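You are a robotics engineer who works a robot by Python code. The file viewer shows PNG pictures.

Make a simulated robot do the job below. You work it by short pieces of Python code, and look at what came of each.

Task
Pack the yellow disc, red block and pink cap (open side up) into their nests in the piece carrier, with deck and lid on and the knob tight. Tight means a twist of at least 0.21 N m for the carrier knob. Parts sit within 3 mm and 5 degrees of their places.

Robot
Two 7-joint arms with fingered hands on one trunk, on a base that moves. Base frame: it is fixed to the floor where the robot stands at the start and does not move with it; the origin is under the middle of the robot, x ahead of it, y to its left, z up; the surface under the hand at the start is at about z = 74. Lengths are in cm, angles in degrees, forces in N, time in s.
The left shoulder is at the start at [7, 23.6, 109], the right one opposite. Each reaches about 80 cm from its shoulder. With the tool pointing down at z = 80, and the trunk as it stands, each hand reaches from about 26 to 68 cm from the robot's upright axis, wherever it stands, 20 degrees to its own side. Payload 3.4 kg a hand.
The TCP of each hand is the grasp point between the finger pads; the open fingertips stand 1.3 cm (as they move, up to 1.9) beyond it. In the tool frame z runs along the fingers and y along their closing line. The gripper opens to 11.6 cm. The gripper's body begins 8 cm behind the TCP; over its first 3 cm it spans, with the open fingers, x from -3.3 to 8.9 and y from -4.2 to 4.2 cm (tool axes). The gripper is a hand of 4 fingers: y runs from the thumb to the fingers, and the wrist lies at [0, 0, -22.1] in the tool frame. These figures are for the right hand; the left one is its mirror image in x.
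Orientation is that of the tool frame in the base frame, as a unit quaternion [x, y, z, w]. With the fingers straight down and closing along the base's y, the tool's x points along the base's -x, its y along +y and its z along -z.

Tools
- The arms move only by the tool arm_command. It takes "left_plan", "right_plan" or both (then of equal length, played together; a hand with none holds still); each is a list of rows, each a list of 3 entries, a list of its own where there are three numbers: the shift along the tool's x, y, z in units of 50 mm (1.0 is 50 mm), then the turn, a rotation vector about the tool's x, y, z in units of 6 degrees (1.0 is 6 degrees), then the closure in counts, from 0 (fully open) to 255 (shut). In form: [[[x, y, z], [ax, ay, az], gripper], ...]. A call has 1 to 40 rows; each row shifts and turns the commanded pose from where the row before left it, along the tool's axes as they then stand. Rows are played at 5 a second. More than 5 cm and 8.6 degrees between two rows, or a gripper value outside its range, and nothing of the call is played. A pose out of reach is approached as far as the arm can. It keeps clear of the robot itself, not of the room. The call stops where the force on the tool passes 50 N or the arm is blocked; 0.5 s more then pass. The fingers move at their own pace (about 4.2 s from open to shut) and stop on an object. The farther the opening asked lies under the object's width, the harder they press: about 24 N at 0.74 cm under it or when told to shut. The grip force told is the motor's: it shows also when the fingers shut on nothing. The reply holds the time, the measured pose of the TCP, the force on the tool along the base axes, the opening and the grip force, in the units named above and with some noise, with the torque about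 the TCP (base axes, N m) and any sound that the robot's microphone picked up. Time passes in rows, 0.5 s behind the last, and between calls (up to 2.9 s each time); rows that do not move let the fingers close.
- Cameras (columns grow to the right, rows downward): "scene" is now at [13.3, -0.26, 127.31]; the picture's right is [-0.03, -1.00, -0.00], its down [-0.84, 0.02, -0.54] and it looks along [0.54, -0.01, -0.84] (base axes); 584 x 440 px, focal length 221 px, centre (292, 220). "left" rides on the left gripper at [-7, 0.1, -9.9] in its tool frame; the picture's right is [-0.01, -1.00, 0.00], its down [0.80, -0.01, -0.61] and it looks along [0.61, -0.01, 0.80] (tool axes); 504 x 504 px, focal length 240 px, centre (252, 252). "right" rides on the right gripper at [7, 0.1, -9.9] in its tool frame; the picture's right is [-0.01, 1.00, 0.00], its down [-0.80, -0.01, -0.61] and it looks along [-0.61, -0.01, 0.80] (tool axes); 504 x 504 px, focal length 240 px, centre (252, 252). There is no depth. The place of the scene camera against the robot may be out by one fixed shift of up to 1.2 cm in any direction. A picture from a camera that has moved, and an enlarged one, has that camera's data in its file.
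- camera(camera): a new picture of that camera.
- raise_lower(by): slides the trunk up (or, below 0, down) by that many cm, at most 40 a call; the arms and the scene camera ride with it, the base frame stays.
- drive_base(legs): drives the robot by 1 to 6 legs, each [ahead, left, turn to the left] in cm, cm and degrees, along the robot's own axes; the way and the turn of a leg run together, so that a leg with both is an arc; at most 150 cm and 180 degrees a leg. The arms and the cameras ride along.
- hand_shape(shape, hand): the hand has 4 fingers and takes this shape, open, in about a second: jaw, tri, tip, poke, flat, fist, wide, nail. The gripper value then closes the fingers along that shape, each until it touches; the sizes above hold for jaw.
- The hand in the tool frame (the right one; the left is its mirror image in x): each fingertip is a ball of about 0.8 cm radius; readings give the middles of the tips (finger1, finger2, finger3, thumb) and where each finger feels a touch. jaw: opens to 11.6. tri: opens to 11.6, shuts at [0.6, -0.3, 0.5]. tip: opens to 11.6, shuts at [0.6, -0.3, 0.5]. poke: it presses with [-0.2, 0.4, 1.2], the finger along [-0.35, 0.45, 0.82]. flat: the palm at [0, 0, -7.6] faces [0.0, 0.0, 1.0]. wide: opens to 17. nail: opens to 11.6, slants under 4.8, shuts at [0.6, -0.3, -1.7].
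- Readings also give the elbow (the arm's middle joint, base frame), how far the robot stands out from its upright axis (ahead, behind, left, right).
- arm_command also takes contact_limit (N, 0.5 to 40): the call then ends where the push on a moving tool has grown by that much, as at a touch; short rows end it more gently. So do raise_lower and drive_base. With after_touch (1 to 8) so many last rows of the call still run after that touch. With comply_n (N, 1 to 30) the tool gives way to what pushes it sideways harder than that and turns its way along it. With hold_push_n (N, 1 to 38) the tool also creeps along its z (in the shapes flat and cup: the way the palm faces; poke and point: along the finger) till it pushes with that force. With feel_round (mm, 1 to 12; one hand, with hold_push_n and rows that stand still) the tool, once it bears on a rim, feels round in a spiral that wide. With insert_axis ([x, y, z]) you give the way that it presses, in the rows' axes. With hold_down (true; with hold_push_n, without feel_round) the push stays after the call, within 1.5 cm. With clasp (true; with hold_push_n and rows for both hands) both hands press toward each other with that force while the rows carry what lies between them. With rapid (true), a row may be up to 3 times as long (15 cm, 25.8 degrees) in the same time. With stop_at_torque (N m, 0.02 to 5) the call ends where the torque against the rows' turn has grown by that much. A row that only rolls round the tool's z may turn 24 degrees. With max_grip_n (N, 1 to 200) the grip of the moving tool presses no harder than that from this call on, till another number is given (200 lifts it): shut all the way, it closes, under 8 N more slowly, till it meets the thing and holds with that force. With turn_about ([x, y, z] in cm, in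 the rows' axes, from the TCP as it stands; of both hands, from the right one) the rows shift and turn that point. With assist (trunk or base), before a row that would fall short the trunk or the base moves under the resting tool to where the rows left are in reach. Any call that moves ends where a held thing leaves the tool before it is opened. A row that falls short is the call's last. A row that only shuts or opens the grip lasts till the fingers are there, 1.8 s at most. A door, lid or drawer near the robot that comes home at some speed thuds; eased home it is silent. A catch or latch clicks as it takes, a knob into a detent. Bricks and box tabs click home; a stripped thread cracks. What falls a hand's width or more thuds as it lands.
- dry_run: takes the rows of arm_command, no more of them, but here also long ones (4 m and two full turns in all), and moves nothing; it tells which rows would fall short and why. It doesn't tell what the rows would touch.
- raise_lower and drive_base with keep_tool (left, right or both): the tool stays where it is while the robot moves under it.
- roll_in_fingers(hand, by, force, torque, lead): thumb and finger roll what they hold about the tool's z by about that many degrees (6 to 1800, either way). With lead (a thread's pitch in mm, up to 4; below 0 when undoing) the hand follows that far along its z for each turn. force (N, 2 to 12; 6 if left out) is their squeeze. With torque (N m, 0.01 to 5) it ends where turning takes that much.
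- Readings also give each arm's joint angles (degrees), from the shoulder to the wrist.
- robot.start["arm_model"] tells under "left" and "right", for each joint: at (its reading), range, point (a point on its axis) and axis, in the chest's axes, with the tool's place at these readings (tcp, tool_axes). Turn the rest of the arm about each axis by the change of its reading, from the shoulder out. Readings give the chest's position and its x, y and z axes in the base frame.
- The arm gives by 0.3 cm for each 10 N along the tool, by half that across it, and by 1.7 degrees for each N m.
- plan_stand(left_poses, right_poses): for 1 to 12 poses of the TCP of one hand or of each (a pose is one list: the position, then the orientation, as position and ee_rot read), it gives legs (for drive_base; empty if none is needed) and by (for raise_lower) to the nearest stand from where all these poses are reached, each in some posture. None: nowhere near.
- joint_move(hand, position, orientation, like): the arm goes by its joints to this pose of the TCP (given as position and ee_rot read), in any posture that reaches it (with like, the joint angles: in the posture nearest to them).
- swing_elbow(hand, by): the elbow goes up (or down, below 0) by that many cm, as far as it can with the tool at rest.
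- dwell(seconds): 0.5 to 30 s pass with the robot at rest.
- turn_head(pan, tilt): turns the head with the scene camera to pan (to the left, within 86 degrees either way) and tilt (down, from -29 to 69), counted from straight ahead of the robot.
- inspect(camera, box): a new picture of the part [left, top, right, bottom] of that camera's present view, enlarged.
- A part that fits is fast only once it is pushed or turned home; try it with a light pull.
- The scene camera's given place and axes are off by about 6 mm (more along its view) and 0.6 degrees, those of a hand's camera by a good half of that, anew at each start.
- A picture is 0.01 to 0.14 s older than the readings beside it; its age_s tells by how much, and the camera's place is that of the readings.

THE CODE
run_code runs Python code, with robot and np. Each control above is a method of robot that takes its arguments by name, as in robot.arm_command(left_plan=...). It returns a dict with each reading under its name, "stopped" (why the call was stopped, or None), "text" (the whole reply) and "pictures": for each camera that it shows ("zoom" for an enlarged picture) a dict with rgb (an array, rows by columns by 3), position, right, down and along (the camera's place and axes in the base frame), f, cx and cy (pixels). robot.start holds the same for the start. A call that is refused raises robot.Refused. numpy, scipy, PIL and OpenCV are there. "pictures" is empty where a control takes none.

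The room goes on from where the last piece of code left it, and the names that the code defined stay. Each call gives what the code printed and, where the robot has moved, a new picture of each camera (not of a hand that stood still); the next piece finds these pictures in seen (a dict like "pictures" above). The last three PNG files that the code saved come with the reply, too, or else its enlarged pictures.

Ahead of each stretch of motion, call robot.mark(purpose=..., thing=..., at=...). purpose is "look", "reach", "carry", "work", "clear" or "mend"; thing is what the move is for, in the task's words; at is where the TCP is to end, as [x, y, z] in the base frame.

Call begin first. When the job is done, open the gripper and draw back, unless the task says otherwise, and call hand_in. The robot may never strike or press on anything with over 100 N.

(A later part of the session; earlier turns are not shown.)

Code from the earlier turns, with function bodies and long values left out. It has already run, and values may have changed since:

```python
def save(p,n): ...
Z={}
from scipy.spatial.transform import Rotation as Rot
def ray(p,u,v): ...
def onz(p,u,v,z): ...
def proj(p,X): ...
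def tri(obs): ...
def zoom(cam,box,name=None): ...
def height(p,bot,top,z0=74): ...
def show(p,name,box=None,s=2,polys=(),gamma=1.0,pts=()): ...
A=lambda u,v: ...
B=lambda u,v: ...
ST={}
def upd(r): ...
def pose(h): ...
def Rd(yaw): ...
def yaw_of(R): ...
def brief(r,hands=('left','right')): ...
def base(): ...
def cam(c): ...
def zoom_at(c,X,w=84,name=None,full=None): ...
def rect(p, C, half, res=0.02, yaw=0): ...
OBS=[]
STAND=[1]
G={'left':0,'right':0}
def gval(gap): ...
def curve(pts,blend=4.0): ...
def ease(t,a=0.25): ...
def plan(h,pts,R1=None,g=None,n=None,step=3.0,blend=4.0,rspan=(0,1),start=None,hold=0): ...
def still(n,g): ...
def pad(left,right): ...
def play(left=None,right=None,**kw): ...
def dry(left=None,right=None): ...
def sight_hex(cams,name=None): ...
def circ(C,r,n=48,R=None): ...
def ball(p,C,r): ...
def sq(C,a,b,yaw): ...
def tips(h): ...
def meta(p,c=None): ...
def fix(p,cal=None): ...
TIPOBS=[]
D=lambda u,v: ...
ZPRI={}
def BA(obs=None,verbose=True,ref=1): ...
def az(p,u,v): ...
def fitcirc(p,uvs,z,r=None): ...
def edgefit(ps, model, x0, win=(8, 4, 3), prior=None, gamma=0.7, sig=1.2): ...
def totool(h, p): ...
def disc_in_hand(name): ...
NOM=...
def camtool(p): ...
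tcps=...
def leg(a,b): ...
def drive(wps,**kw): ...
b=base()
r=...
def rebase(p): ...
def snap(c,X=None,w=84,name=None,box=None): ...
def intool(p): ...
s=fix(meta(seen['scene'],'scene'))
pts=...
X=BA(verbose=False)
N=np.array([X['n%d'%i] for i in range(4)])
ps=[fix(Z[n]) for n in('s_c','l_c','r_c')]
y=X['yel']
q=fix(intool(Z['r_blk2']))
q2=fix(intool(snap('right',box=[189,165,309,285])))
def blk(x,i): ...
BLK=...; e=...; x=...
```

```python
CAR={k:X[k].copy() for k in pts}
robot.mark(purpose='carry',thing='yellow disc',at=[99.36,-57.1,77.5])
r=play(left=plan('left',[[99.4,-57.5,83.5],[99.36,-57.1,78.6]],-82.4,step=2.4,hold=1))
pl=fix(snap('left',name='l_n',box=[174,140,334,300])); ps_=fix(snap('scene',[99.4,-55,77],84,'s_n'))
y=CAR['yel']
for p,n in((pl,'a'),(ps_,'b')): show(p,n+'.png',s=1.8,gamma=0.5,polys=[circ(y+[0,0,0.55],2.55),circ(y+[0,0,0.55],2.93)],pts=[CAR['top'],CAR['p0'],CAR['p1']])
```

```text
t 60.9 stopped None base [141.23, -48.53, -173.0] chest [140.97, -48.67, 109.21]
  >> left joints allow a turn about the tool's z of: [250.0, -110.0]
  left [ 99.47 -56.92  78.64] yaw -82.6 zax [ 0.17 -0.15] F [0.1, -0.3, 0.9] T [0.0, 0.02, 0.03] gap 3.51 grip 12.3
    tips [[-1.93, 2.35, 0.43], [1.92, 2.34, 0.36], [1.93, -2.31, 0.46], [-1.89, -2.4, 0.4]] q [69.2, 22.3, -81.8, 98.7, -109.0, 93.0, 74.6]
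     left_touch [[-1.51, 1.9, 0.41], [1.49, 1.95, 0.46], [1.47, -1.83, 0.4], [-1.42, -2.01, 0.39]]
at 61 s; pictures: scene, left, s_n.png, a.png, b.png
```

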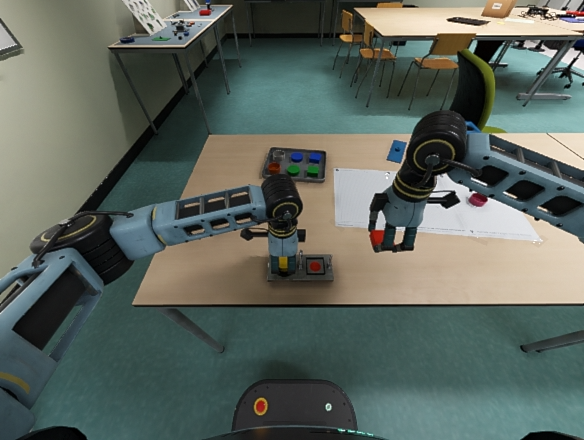

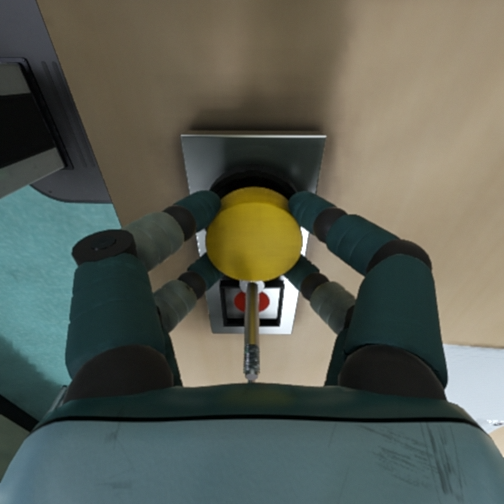

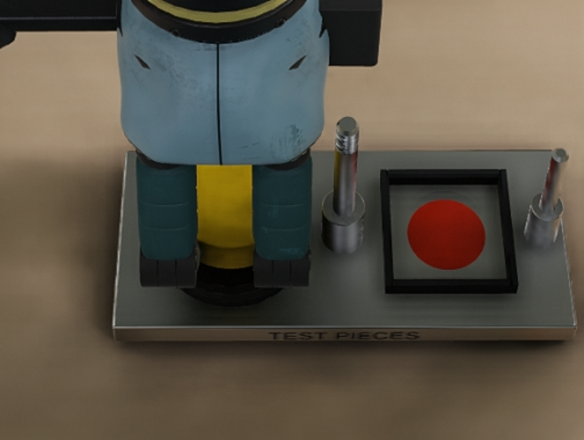

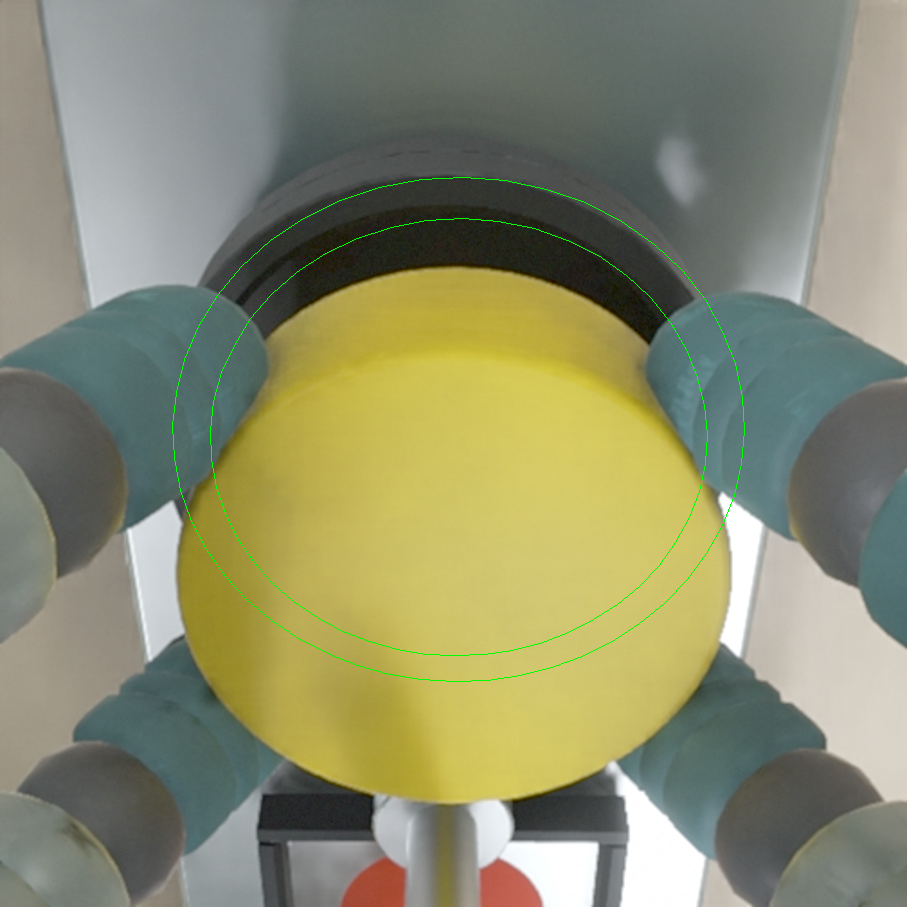

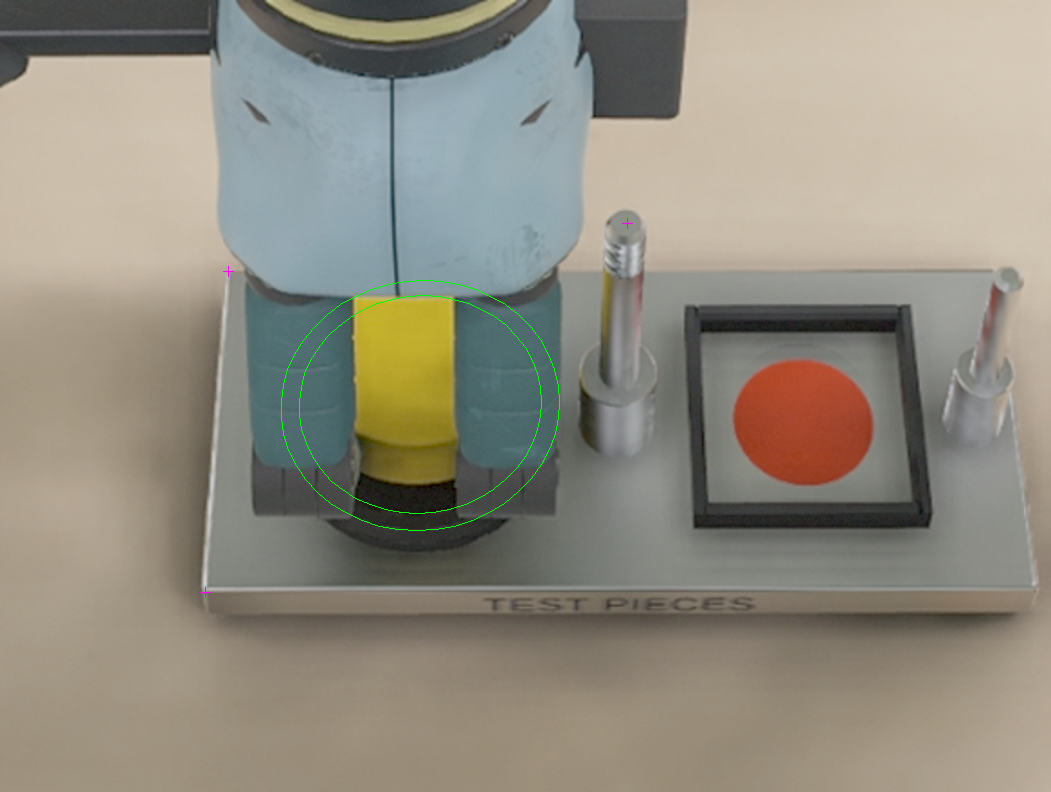

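```python
pl2=fix(snap('left',name='l_n2',box=[120,120,390,390]))
def CF(P,x):
    # carrier frame: origin under the post, x toward the pin; x=[X,Y,dz,yaw]
    return np.array([x[0],x[1],x[2]])+Rot.from_euler('z',x[3],degrees=True).apply(P)
C0=np.array([98.81,-52.97,0,97.6])
for k in CAR: print(k,Rot.from_euler('z',-C0[3],degrees=True).apply(CAR[k]-C0[:3]))
def seg(a,b,n=12): return np.linspace(np.array(a,float),np.array(b,float),n)
def arc(C,r,a0,a1,n=16):
    t=np.radians(np.linspace(a0,a1,n)); return np.array(C)+np.stack([r*np.cos(t),r*np.sin(t),0*t],1)
def m1(x,i):
    L=[seg([-8.5,-3.4,75.33],[-8.5,3.4,75.33]),seg([-8.2,3.8,75.33],[-6.2,3.8,75.33]),seg([-8.2,-3.8,75.33],[-6.2,-3.8,75.33]),
       seg([4.5,3.8,75.35],[8,3.8,75.35]),seg([4.5,-3.8,75.35],[8,-3.8,75.35]),seg([8.45,1,75.35],[8.45,3.4,75.35]),seg([8.45,-1,75.35],[8.45,-3.4,75.35]),
       seg([1.8,2.45,75.97],[6.2,2.45,75.97]),seg([1.8,-2.45,75.97],[6.2,-2.45,75.97])]
    return [CF(P,x) for P in L]
x,e=edgefit([pl2],m1,C0,win=(10,5,3));print(x,e,pose('left')[0])
show(pl2,'a.png',s=2,gamma=0.6,polys=m1(x,0)+[CF(circ([-4.17,0,76.35],r_),x) for r_ in(2.62,2.93)],pts=[CF([0,0,83.32],x)])
print('nest',CF([-4.17,0,76.35],x))
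CL=x.copy()
```

```text
top [-0.01 -0.01 83.32]
yel [-4.18  0.01 75.8 ]
red [ 3.96 -0.   75.44]
sh [ 0.02  0.01 77.46]
n0 [ 1.51  2.47 75.97]
n1 [ 1.51 -2.42 75.97]
n2 [ 6.48 -2.43 76.06]
n3 [ 6.45  2.48 76.09]
p0 [-8.56  3.82 75.29]
p1 [-8.52 -3.77 75.32]
p2 [ 8.44 -3.72 75.42]
[ 98.95 -52.95  -0.02  98.03] 0.24103896484370935 [ 99.42 -56.99  78.59]
nest [ 99.53 -57.08  76.33]
at 61 s; pictures: l_n2.png, a.png
```

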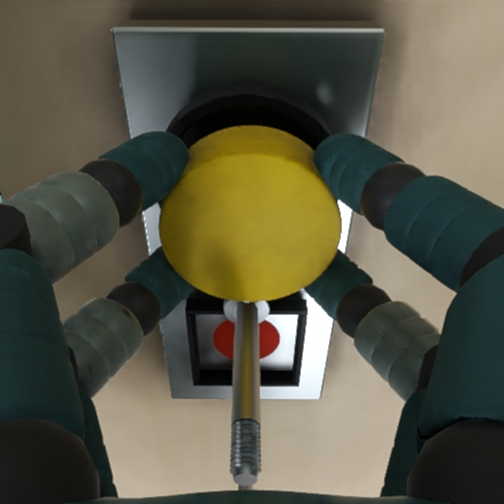

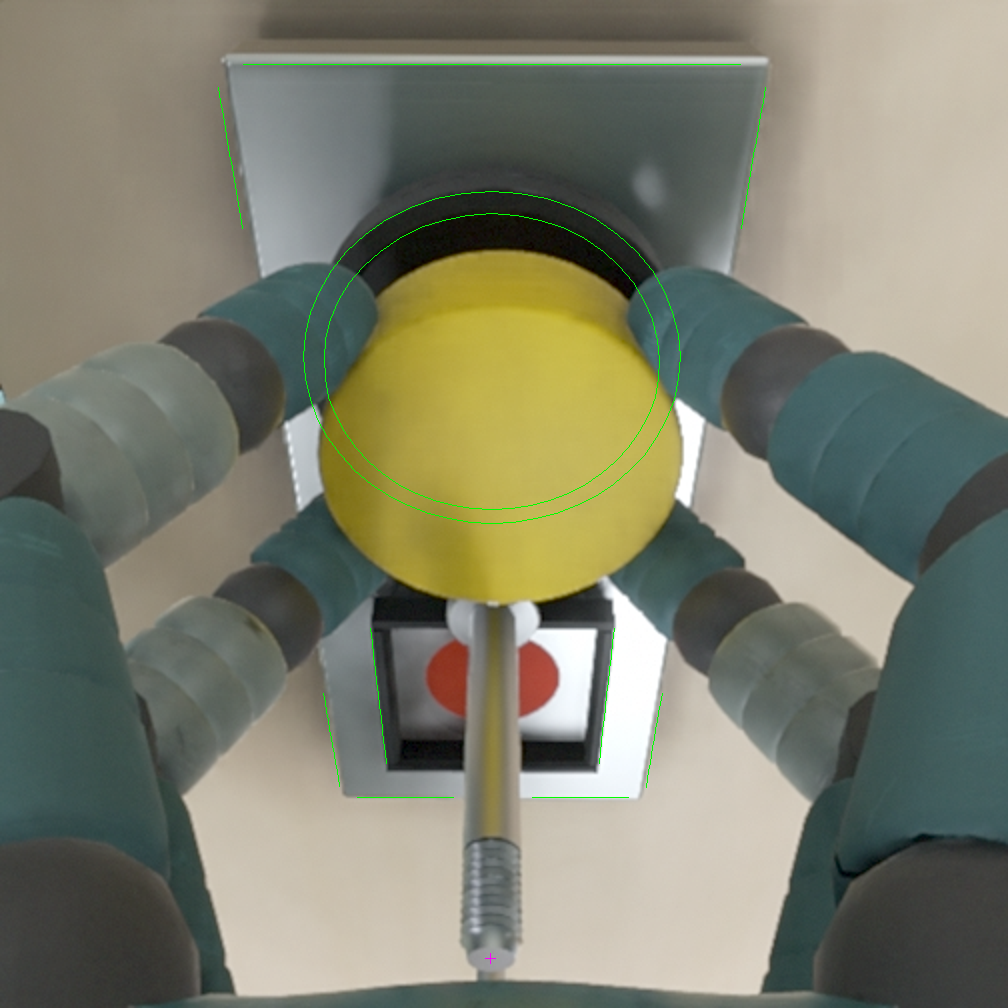

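```python
r=play(left=plan('left',[[99.50,-57.09,78.2],[99.50,-57.09,77.2]],n=8,blend=0.2),contact_limit=2.5)
pl=fix(snap('left',name='l_n',box=[174,140,334,300])); show(pl,'a.png',s=1.6,gamma=0.5)
```

```text
t 62.8 stopped stopped in row 7 (left hand): the force on the tool changed by as much as was asked; the commanded pose now lies on the row's line, as far along as the tool got base [141.23, -48.53, -173.0] chest [140.96, -48.67, 109.2]
  >> left joints allow a turn about the tool's z of: [250.0, -110.0]
  >> stopped in row 7 (left hand): the force on the tool changed by as much as was asked; the commanded pose now lies on the row's line, as far along as the tool got
  left [ 99.41 -57.15  77.74] yaw -82.6 zax [ 0.17 -0.15] F [-0.4, 0.6, -0.1] T [-0.01, -0.01, 0.01] gap 3.51 grip 12.6
    tips [[-1.93, 2.35, 0.43], [1.92, 2.34, 0.36], [1.93, -2.31, 0.46], [-1.89, -2.4, 0.4]] q [68.4, 22.7, -82.4, 98.8, -109.8, 92.1, 74.4]
     left_touch [[-1.53, 1.83, 0.37], [1.54, 1.91, 0.43], [1.55, -1.9, 0.44], [-1.56, -2.0, 0.43]]
at 63 s; pictures: scene, left, l_n.png, a.png
```

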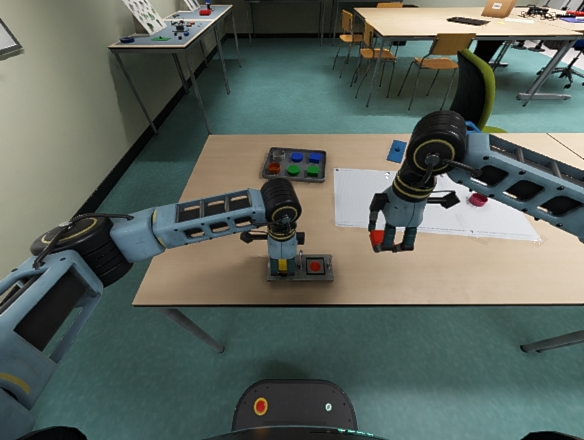

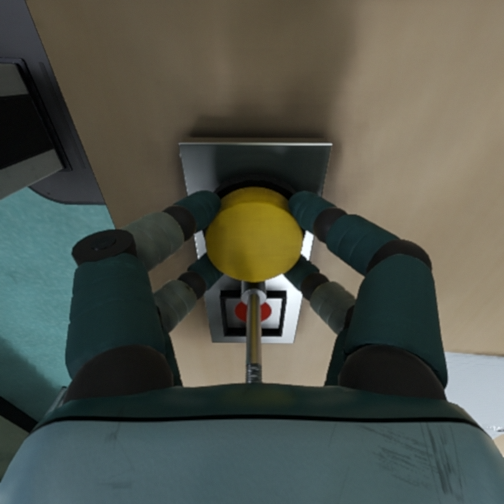

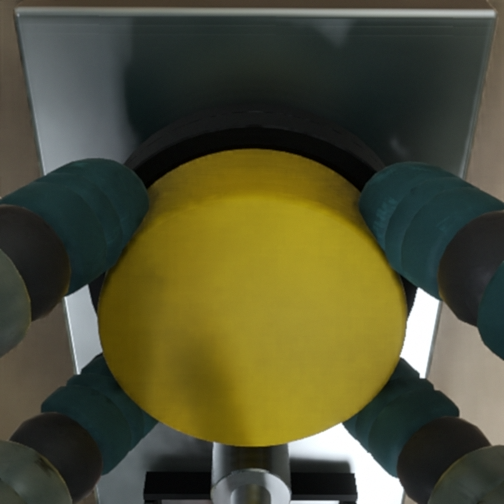

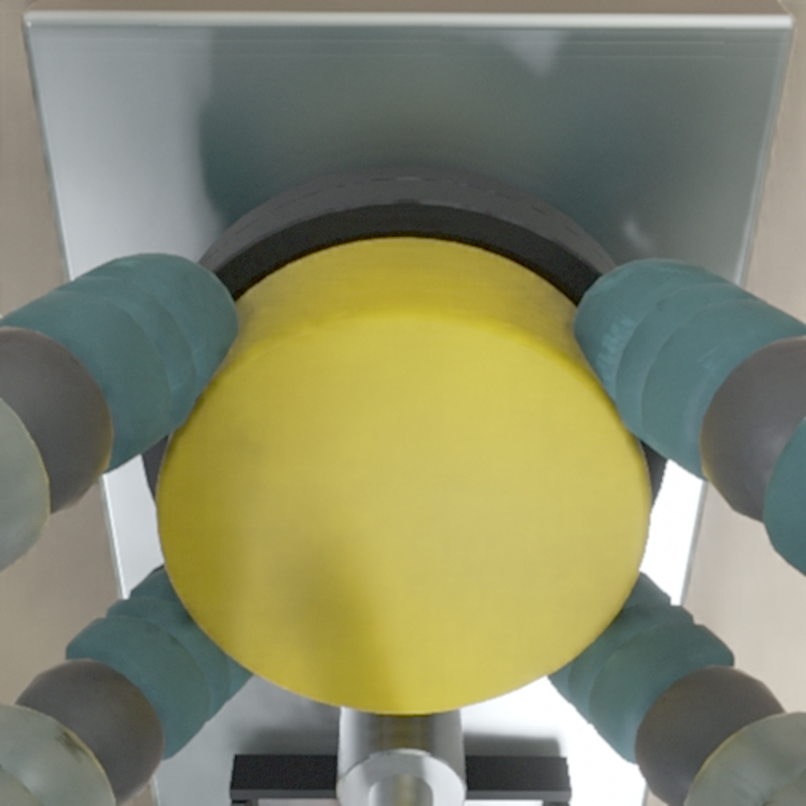

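```python
pl2=fix(snap('left',name='l_n2',box=[120,120,390,390]))
def m1(x,i):
    w=3.74
    L=[seg([-8.5,-3.4,75.33],[-8.5,3.4,75.33]),seg([-8.2,w,75.33],[-6.2,w,75.33]),seg([-8.2,-w,75.33],[-6.2,-w,75.33]),
       seg([4.5,w,75.35],[8,w,75.35]),seg([4.5,-w,75.35],[8,-w,75.35]),seg([8.45,1,75.35],[8.45,3.4,75.35]),seg([8.45,-1,75.35],[8.45,-3.4,75.35]),
       seg([1.8,2.45,75.97],[6.2,2.45,75.97]),seg([1.8,-2.45,75.97],[6.2,-2.45,75.97])]
    return [CF(P,x) for P in L]
x,e=edgefit([pl2],m1,C0,win=(10,5,3));P,R=pose('left');print(x,e,P,'nest',CF([-4.17,0,76.35],x))
for rad in(2.49,2.45,2.4):
    d,e=edgefit([pl],lambda x,i:[arc(x[:3],rad,-20,215,30),arc([x[0],x[1],x[3]],rad,245,310,12)],[*(P+[0,0,0.1]),P[2]-1.45],win=(10,5,3));print(rad,d,e)
show(pl,'a.png',s=2,gamma=0.45,polys=[CF(circ([-4.17,0,76.35],r_),x) for r_ in(2.6,2.93)])
```

```text
[ 98.8  -53.09   0.09  97.74] 0.46505429155162337 [ 99.38 -57.16  77.78] nest [ 99.36 -57.22  76.44]
2.49 [ 99.36 -57.18  77.9   76.3 ] 0.18882245513176227
2.45 [ 99.38 -57.29  78.06  76.49] 0.22939790584149736
2.4 [ 99.4  -57.44  78.26  76.73] 0.22985696373526596
at 63 s; pictures: l_n2.png, a.png
```

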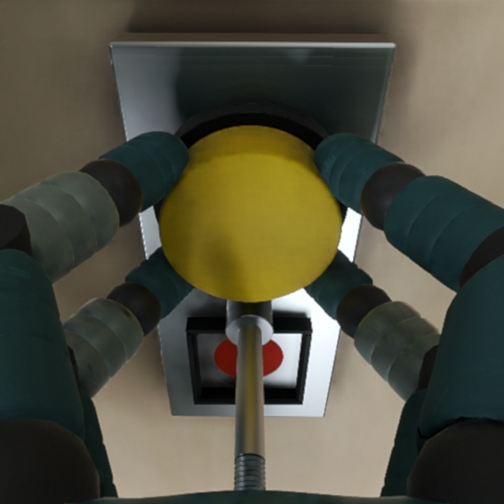

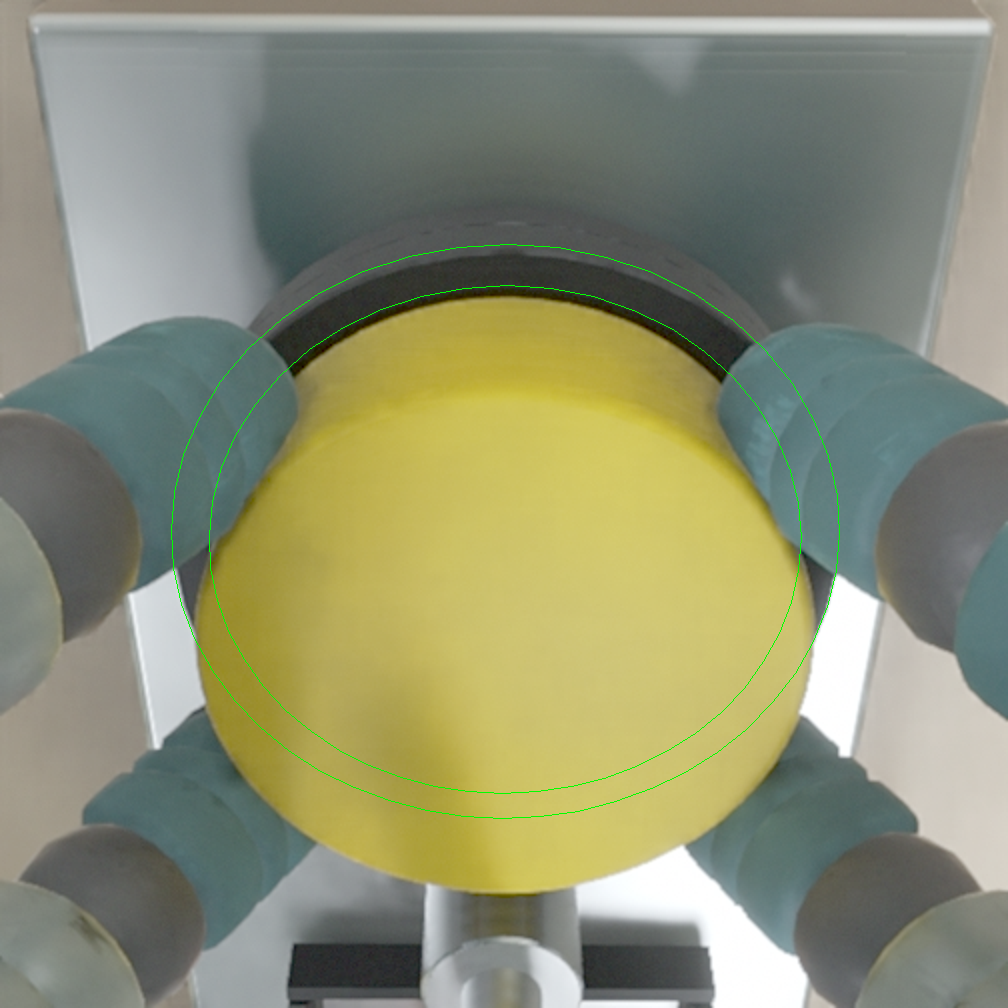

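```python
P,R=pose('left')
r=play(left=plan('left',[P+[-0.005,0.04,-0.35]],n=4,hold=2),contact_limit=5)
pl=fix(snap('left',name='l_n',box=[174,140,334,300])); show(pl,'a.png',s=1.6,gamma=0.5)
```

```text
t 64.2 stopped stopped in row 4 (left hand): the force on the tool changed by as much as was asked; the commanded pose now lies on the row's line, as far along as the tool got base [141.23, -48.53, -173.0] chest [140.99, -48.65, 109.31]
  >> left joints allow a turn about the tool's z of: [250.0, -110.0]
  >> stopped in row 4 (left hand): the force on the tool changed by as much as was asked; the commanded pose now lies on the row's line, as far along as the tool got
  left [ 99.36 -57.1   77.72] yaw -82.6 zax [0.16 0.01] F [-0.6, 0.2, 1.6] T [0.02, 0.0, 0.0] gap 3.51 grip 11.8
    tips [[-1.93, 2.35, 0.43], [1.92, 2.34, 0.36], [1.93, -2.31, 0.46], [-1.89, -2.4, 0.4]] q [68.4, 22.7, -82.4, 98.6, -109.9, 92.0, 74.3]
     left_touch [[-1.49, 1.94, 0.38], [1.5, 1.94, 0.57], [1.51, -2.09, 0.54], [-1.5, -2.01, 0.43]]
at 64 s; pictures: scene, l_n.png, a.png
```

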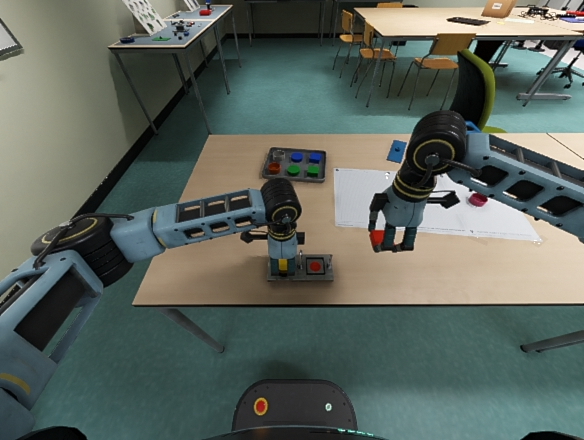

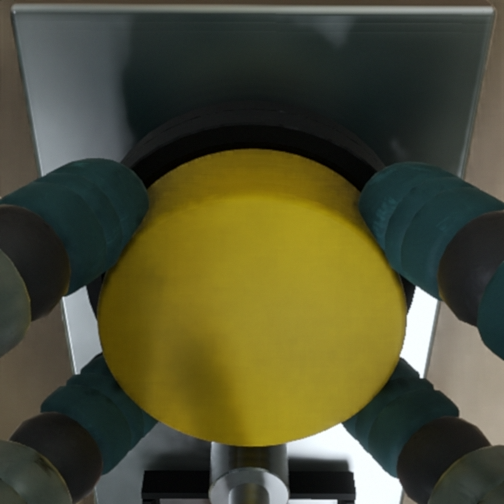

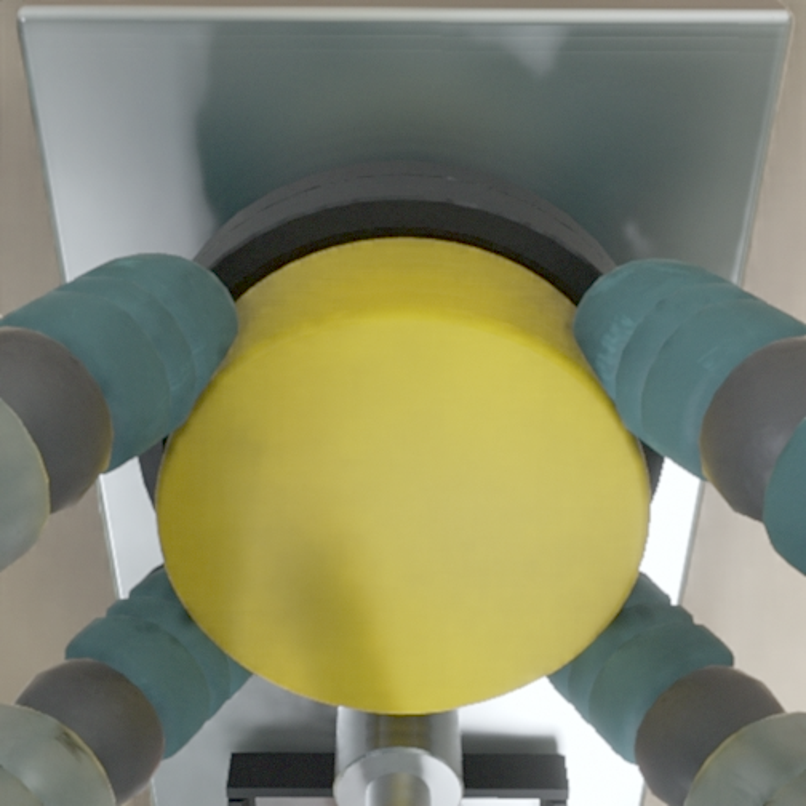

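```python
robot.mark(purpose='clear',thing='yellow disc',at=[102,-72,88])
r=play(left=still(4,gval(4.6)))
pl=fix(snap('left',name='l_n',box=[174,140,334,300]))
P,R=pose('left')
d,e=edgefit([pl],lambda x,i:[circ(x[:3],2.47,R=Rot.from_rotvec(np.radians([x[3],x[4],0])))],[P[0],P[1],77.45,0,0],win=(14,7,3),prior=[5,5,5,2,2]);print(d,e)
show(pl,'a.png',s=1.6,gamma=0.5)
```

```text
t 66.3 stopped None base [141.23, -48.53, -173.0] chest [140.99, -48.67, 109.32]
  >> left joints allow a turn about the tool's z of: [250.0, -110.0]
  left [ 99.43 -57.11  77.73] yaw -82.6 zax [ 0.17 -0.15] F [-0.8, -0.2, 0.1] T [-0.03, 0.03, 0.01] gap 4.58 grip 0.0
    tips [[-1.89, 3.15, 0.36], [1.92, 3.09, 0.47], [1.92, -3.05, 0.45], [-1.91, -3.04, 0.49]] q [68.4, 22.6, -82.4, 98.6, -109.9, 92.0, 74.3]
     left_mean force [-0.22, -0.01, 0.65]
[ 99.39 -57.    77.45  -1.55  -0.11] 0.3661861094960767
at 66 s; pictures: scene, left, l_n.png, a.png
```

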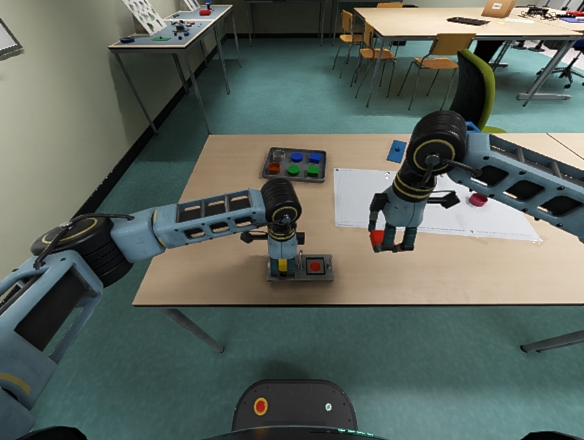

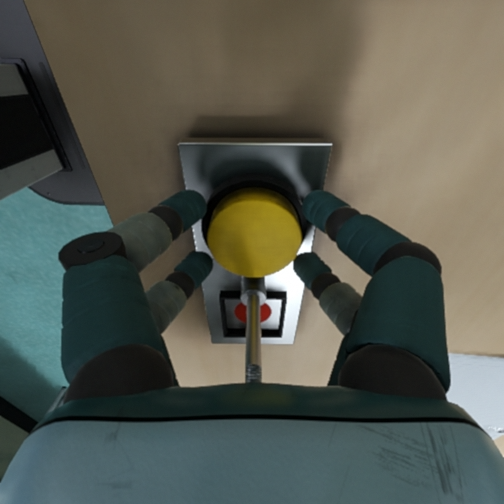

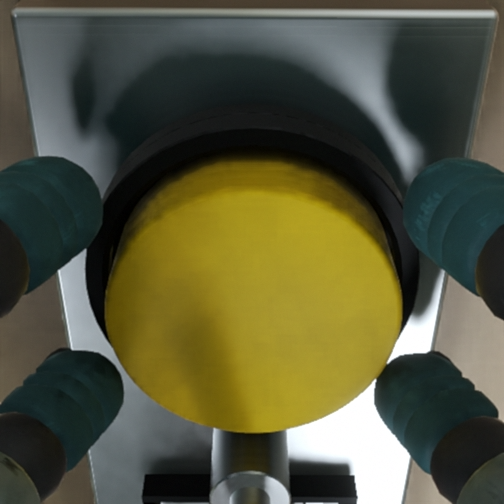

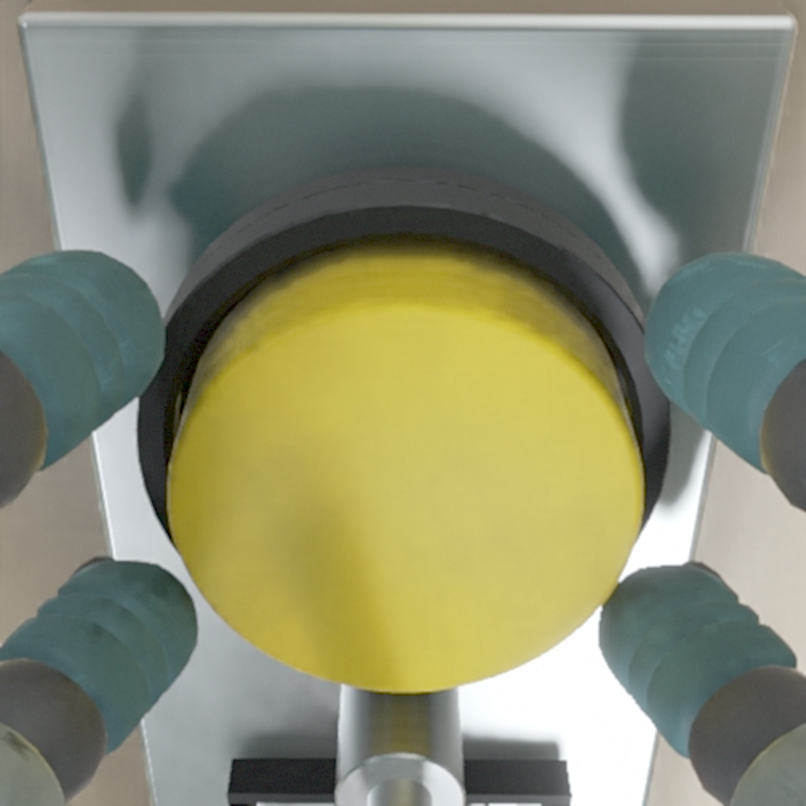

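```python
robot.mark(purpose='carry',thing='red block',at=[98.28,-48.98,77.3])
L=plan('left',[[99.5,-57.6,83],[102,-72,88]],-82.6,gval(5.6),n=9)
Rr=still(4,G['right'])+plan('right',[[98.28,-49.0,88],[98.28,-49.0,78.6]],-82.2,n=13,blend=3.5,hold=1)
r=play(left=L,right=Rr)
pr2=fix(snap('right',name='r_n2',box=[120,110,390,380])); pr=fix(snap('right',name='r_n',box=[170,130,330,290]))
pl=fix(snap('left',[98.5,-51,77],84,'l_n'))
def nestred(x): return [CF(sq([3.97,0,76.0],a,a,0),x) for a in(4.3,4.92)]
for p,n in((pr2,'a'),(pr,'b'),(pl,'c')): show(p,n+'.png',s=1.8,gamma=0.55,polys=nestred(C0)+[CF(sq([-0.03,0,75.34],16.95,7.48,0),C0)],pts=[CF([0,0,83.32],C0),CF([7.55,0,81.3],C0)])
```

```text
t 70.9 stopped None base [141.23, -48.53, -173.0] chest [141.0, -48.85, 109.26]
  >> left joints allow a turn about the tool's z of: [230.0, -110.0]
  >> right joints allow a turn about the tool's z of: [100.0, -240.0]
  left [102.07 -72.09  88.01] yaw -82.5 zax [-0.09  0.08] F [-0.1, 0.0, 0.9] T [-0.02, -0.03, -0.01] gap 5.53 grip 0.2
    tips [[-1.88, 3.63, 0.42], [1.92, 3.58, 0.46], [1.89, -3.61, 0.48], [-1.95, -3.63, 0.57]] q [73.7, 52.0, -70.0, 117.3, -96.0, 100.5, 63.2]
  right [ 98.21 -48.89  78.74] yaw -82.1 zax [-0.24 -0.1 ] F [0.3, 0.6, -0.6] T [0.04, 0.05, 0.01] gap 3.67 grip 12.1
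    tips [[1.9, 2.54, 0.39], [-1.98, 2.45, 0.4], [-1.92, -2.53, 0.38], [1.86, -2.45, 0.42]] q [72.8, 27.5, -85.6, 102.1, -106.0, 89.5, 73.5]
     right_touch [[1.88, 2.03, 0.39], [-1.84, 1.94, 0.4], [-2.0, -2.0, 0.41], [1.95, -1.99, 0.42]]
at 71 s; pictures: scene, right, left, a.png, b.png, c.png
```

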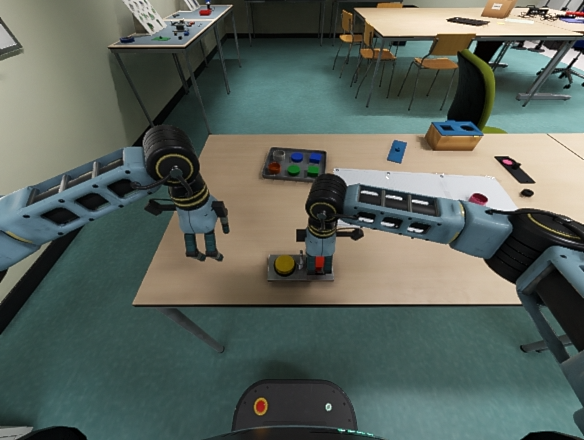

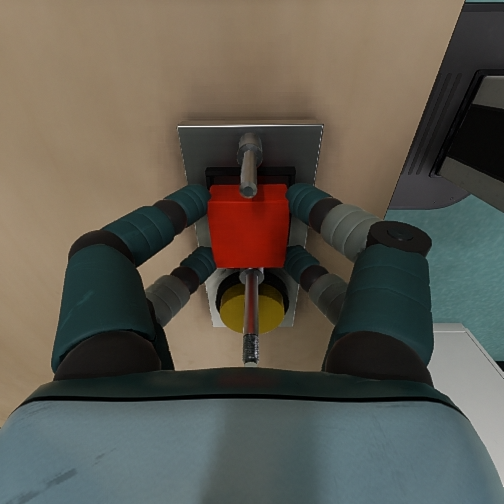

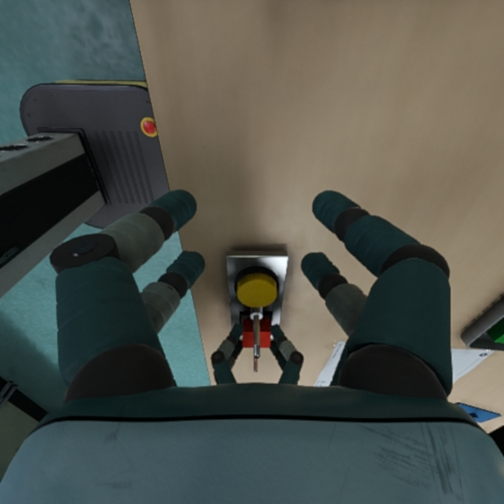

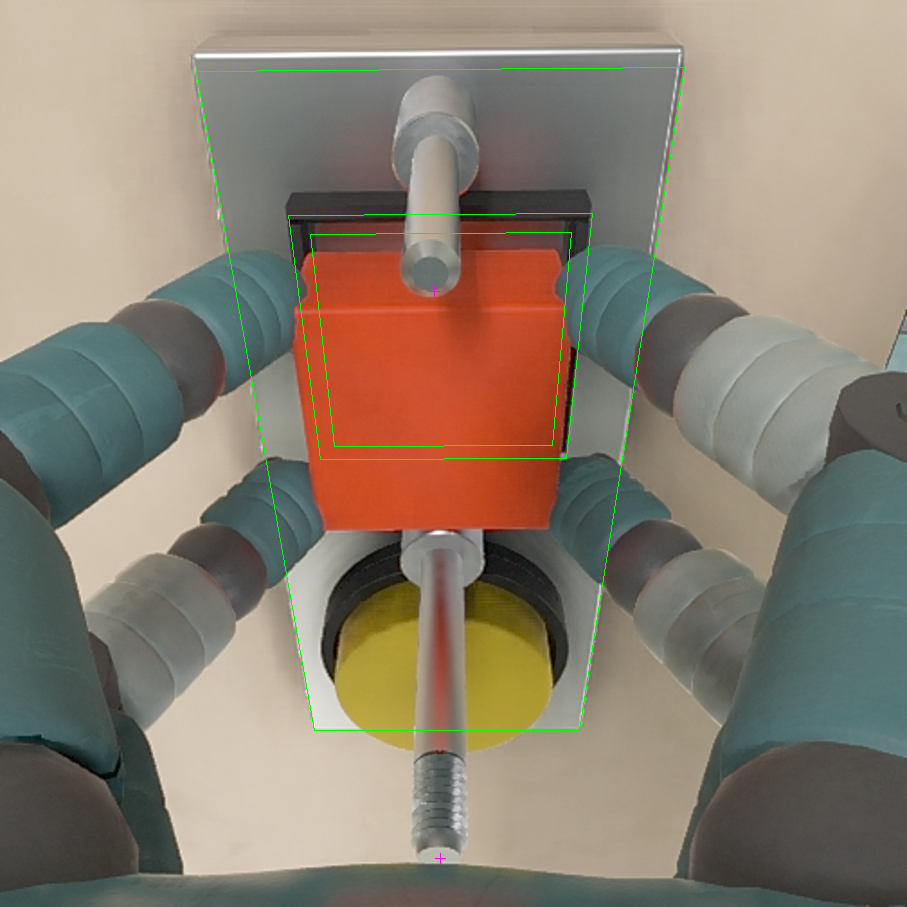

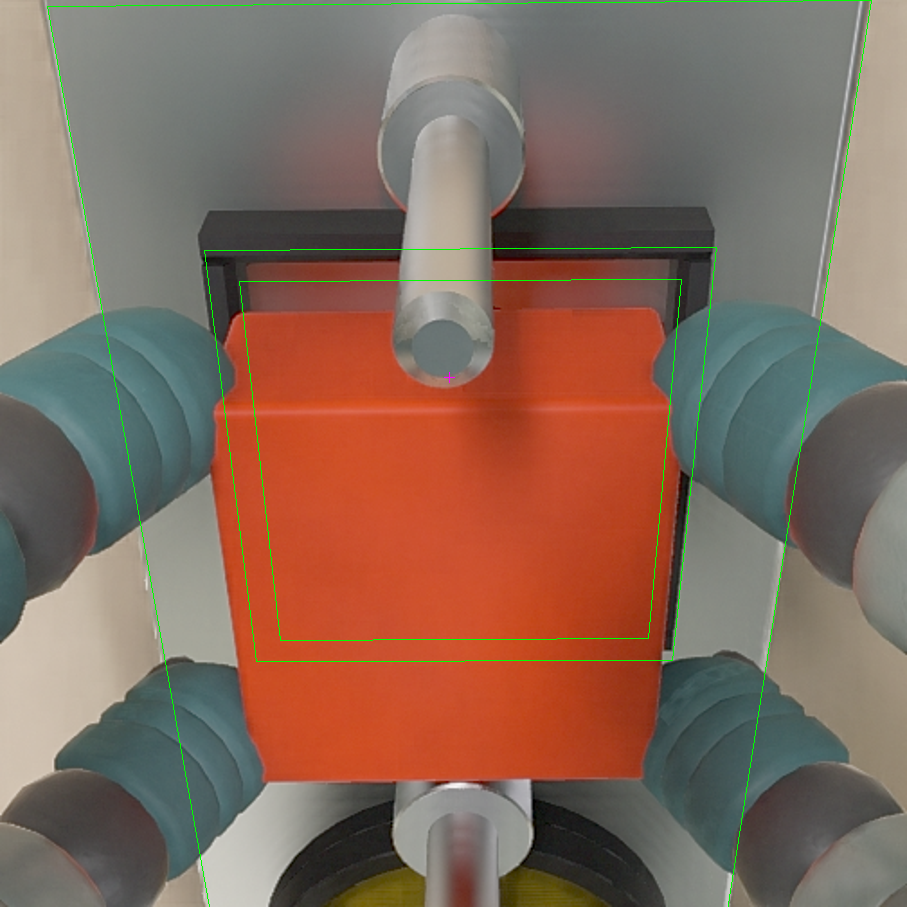

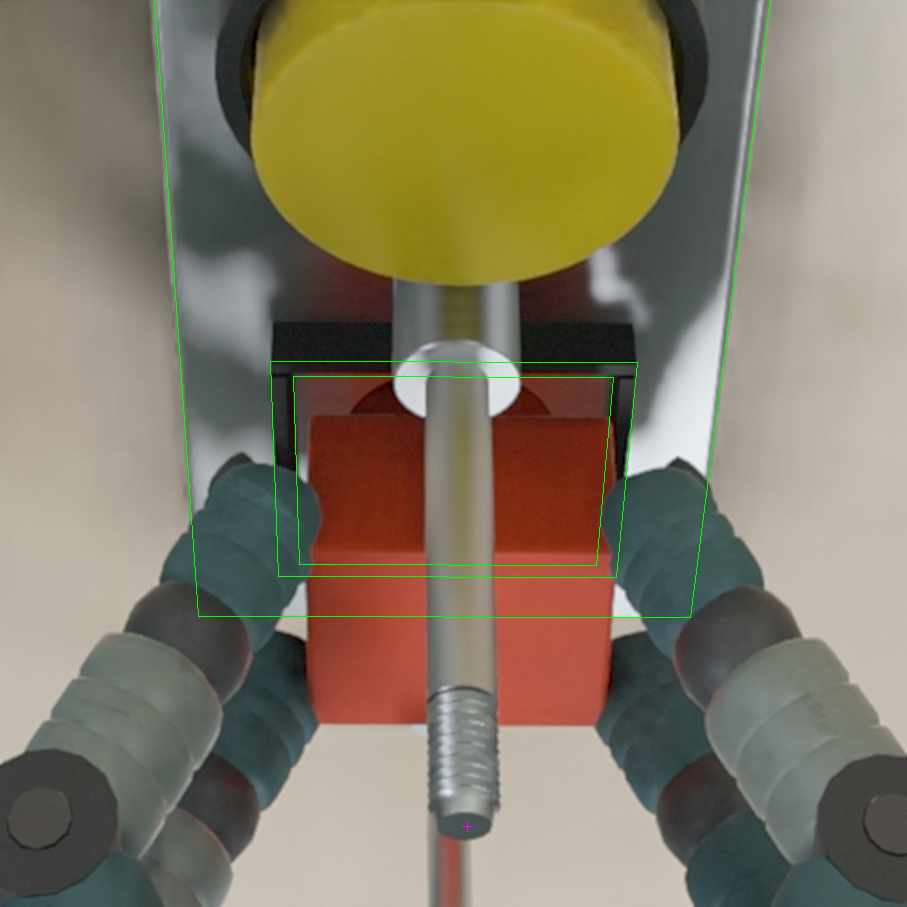

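```python
for k,n,uv in [('n3','r_n',(199,236)),('n2','r_n',(715,232)),('n1','r_n',(671,650)),('sh','r_n',(463,833)),('pin','r_n',(442.5,348)),('pinsh','r_n',(451,153)),('p2','r_n2',(683,48)),('p3','r_n2',(192,56)),('p0','r_n2',(314,730)),('p1','r_n2',(579,729)),('top','r_n2',(439,858)),
               ('n1','l_n',(271,362)),('n0','l_n',(637,363)),('sh','l_n',(457,382)),('top','l_n',(463,826))]:
    OBS.append((k,1,meta(Z[n]),np.array(uv)/1.8))
for k,uv in [('pin',(534,148)),('pinsh',(521,200))]: OBS.append((k,1,meta(Z['s_c']),np.array(uv,float)))
ZPRI.update(pin=81.3,pinsh=77.45,p3=75.35)
X=BA(verbose=False)
KEYS=list(pts)+['pin','pinsh','p3']
for k in KEYS: print(k,X[k],Rot.from_euler('z',-C0[3],degrees=True).apply(X[k]-C0[:3]))
pr=fix(Z['r_n']);P,R=pose('right')
zn=np.mean([X['n%d'%i][2] for i in range(4)])
Q=np.array([onz(pr,*(np.array(uv)/1.8),zn) for uv in[(199,236),(715,232),(671,650)]]);print(Q,np.linalg.norm(Q[0]-Q[1]),np.linalg.norm(Q[2]-Q[1]),(Q[0]+Q[2])/2,np.degrees(np.arctan2(*(Q[1]-Q[0])[1::-1])))
q2=fix(intool(snap('right',box=[189,165,309,285])))
x,e=edgefit([q2],blk,BLK,win=(6,4));print('block in tool',x,e,P,P+R.apply(x[:3]),yaw_of(R))
```

```text
left [-0.07 -0.09 -0.19  0.02  0.06 -0.16] sd [0.05 0.05 0.06 0.14 0.12 0.12]
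right [ 0.19  0.22 -0.2  -0.22 -0.29  0.12] sd [0.04 0.04 0.06 0.11 0.1  0.15]
scene [-0.66 -0.14  0.15  0.1  -0.51 -0.16] sd [0.38 0.37 0.26 0.35 0.35 0.21]
table 73.94 0.08 stands {0: array([-0.1 ,  0.03,  0.01]), 1: array([ 0., -0., -0.])} cost 11.1
top [ 98.81 -52.94  83.3 ] [ 0.03 -0.   83.3 ]
yel [ 99.35 -57.07  75.77] [-4.14  0.01 75.77]
red [ 98.26 -48.96  75.38] [ 4.05  0.01 75.38]
sh [ 98.79 -52.9   77.43] [ 0.07  0.01 77.43]
n0 [ 96.15 -51.75  75.95] [ 1.56  2.47 75.95]
n1 [101.01 -51.07  75.94] [ 1.59 -2.43 75.94]
n2 [100.35 -46.13  76.01] [ 6.57 -2.43 76.01]
n3 [ 95.47 -46.79  76.01] [ 6.57  2.49 76.01]
p0 [ 96.19 -61.92  75.28] [-8.52  3.78 75.28]
p1 [103.65 -60.91  75.26] [-8.51 -3.75 75.26]
p2 [101.33 -43.88  75.26] [ 8.67 -3.7  75.26]
pin [ 97.76 -45.38  81.15] [ 7.66  0.04 81.15]
pinsh [ 97.75 -45.34  77.35] [ 7.7   0.04 77.35]
p3 [ 93.95 -44.89  75.35] [ 8.65  3.75 75.35]
[[ 95.47 -46.8   75.98]
 [100.36 -46.14  75.98]
 [101.   -51.02  75.98]] 4.927792200477878 4.916254512085123 [ 98.24 -48.91  75.98] 7.656201949093957
block in tool [ 0.09  0.01 -0.06  0.03] 0.14394728664751572 [ 98.17 -48.94  78.72] [ 98.16 -48.84  78.78] -82.0822055859939
at 71 s; pictures: 135_zoom.png
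```

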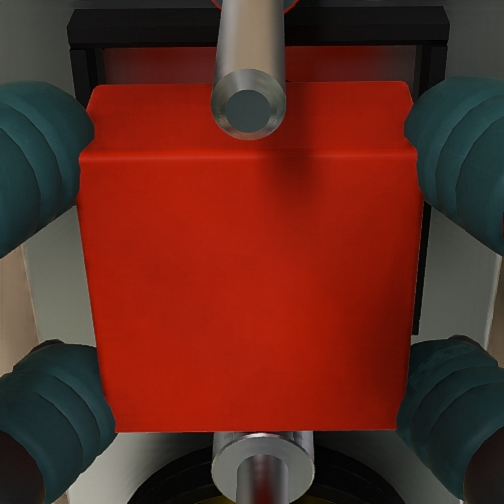

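```python
T=np.array([98.25,-49.03,0])
r=play(right=plan('right',[T+[0,0,78.3],T+[0,0,76.9]],-82.3,n=8,blend=0.2,rspan=(0,0.3),hold=1),contact_limit=4)
if pose('right')[0][2]<77.5:
    robot.mark(purpose='clear',thing='red block',at=[97.4,-35.6,89])
    r=play(right=still(4,gval(5.0)))
pr=fix(snap('right',name='r_n3',box=[170,130,330,290]));show(pr,'a.png',s=1.6,gamma=0.55)
```

```text
t 72.5 stopped stopped in row 6 (right hand): the force on the tool changed by as much as was asked; the commanded pose now lies on the row's line, as far along as the tool got base [141.23, -48.53, -173.0] chest [140.98, -48.82, 109.25]
  >> right joints allow a turn about the tool's z of: [100.0, -240.0]
  >> stopped in row 6 (right hand): the force on the tool changed by as much as was asked; the commanded pose now lies on the row's line, as far along as the tool got
  right [ 98.34 -48.97  77.97] yaw -82.1 zax [0.4  0.11] F [-0.6, 2.0, -0.4] T [0.03, 0.04, -0.06] gap 3.64 grip 12.3
    tips [[1.88, 2.56, 0.37], [-1.95, 2.55, 0.41], [-1.92, -2.53, 0.38], [1.86, -2.45, 0.42]] q [72.2, 27.2, -85.9, 101.4, -106.1, 89.1, 73.2]
     right_touch [[1.9, 2.02, 0.46], [-1.89, 1.98, 0.36], [-1.91, -2.07, 0.38], [1.94, -2.02, 0.44]]
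at 73 s; pictures: scene, right, r_n3.png, a.png
```

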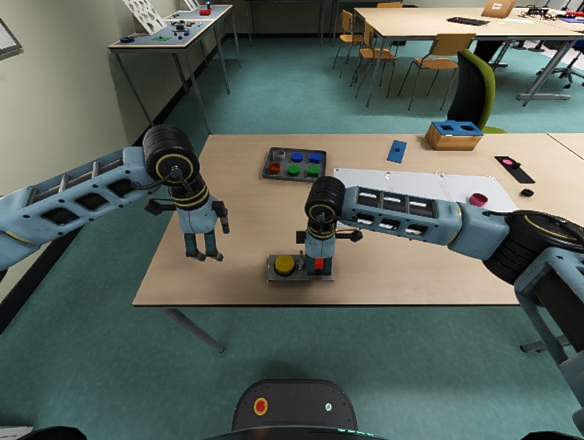

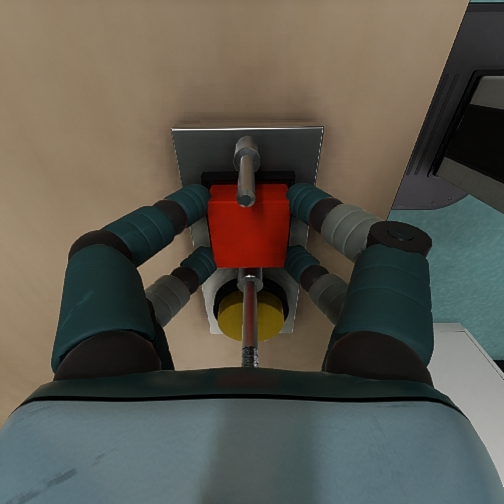

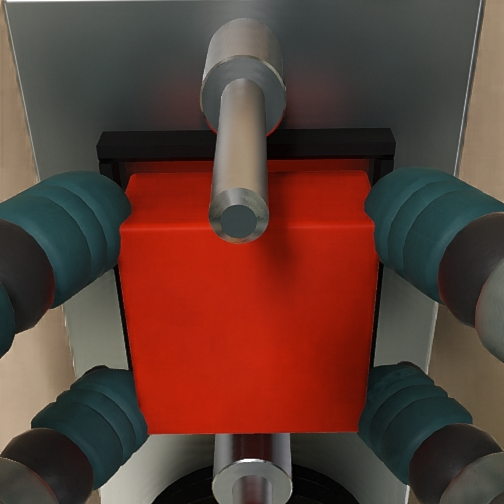

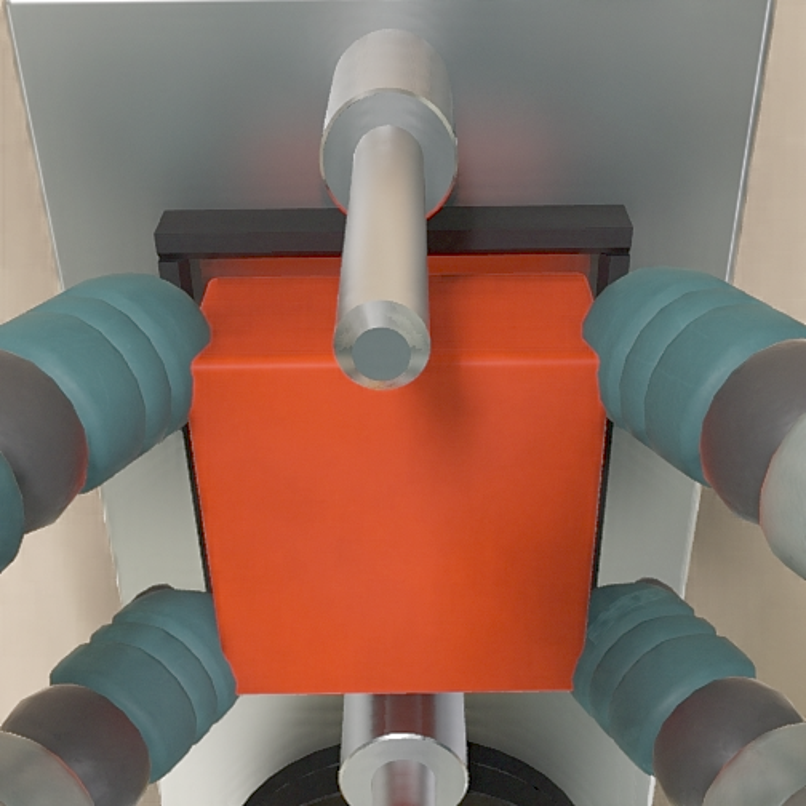

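```python
pl=fix(snap('left',[98.5,-51,77],84,'l_n2'));show(pl,'a.png',[130,150,380,420],s=3.5,gamma=0.55)
pr=fix(snap('right',name='r_n4',box=[189,150,309,270]));show(pr,'b.png',s=1.8,gamma=0.55)
```

```text
at 73 s; pictures: a.png, r_n4.png, b.png
```

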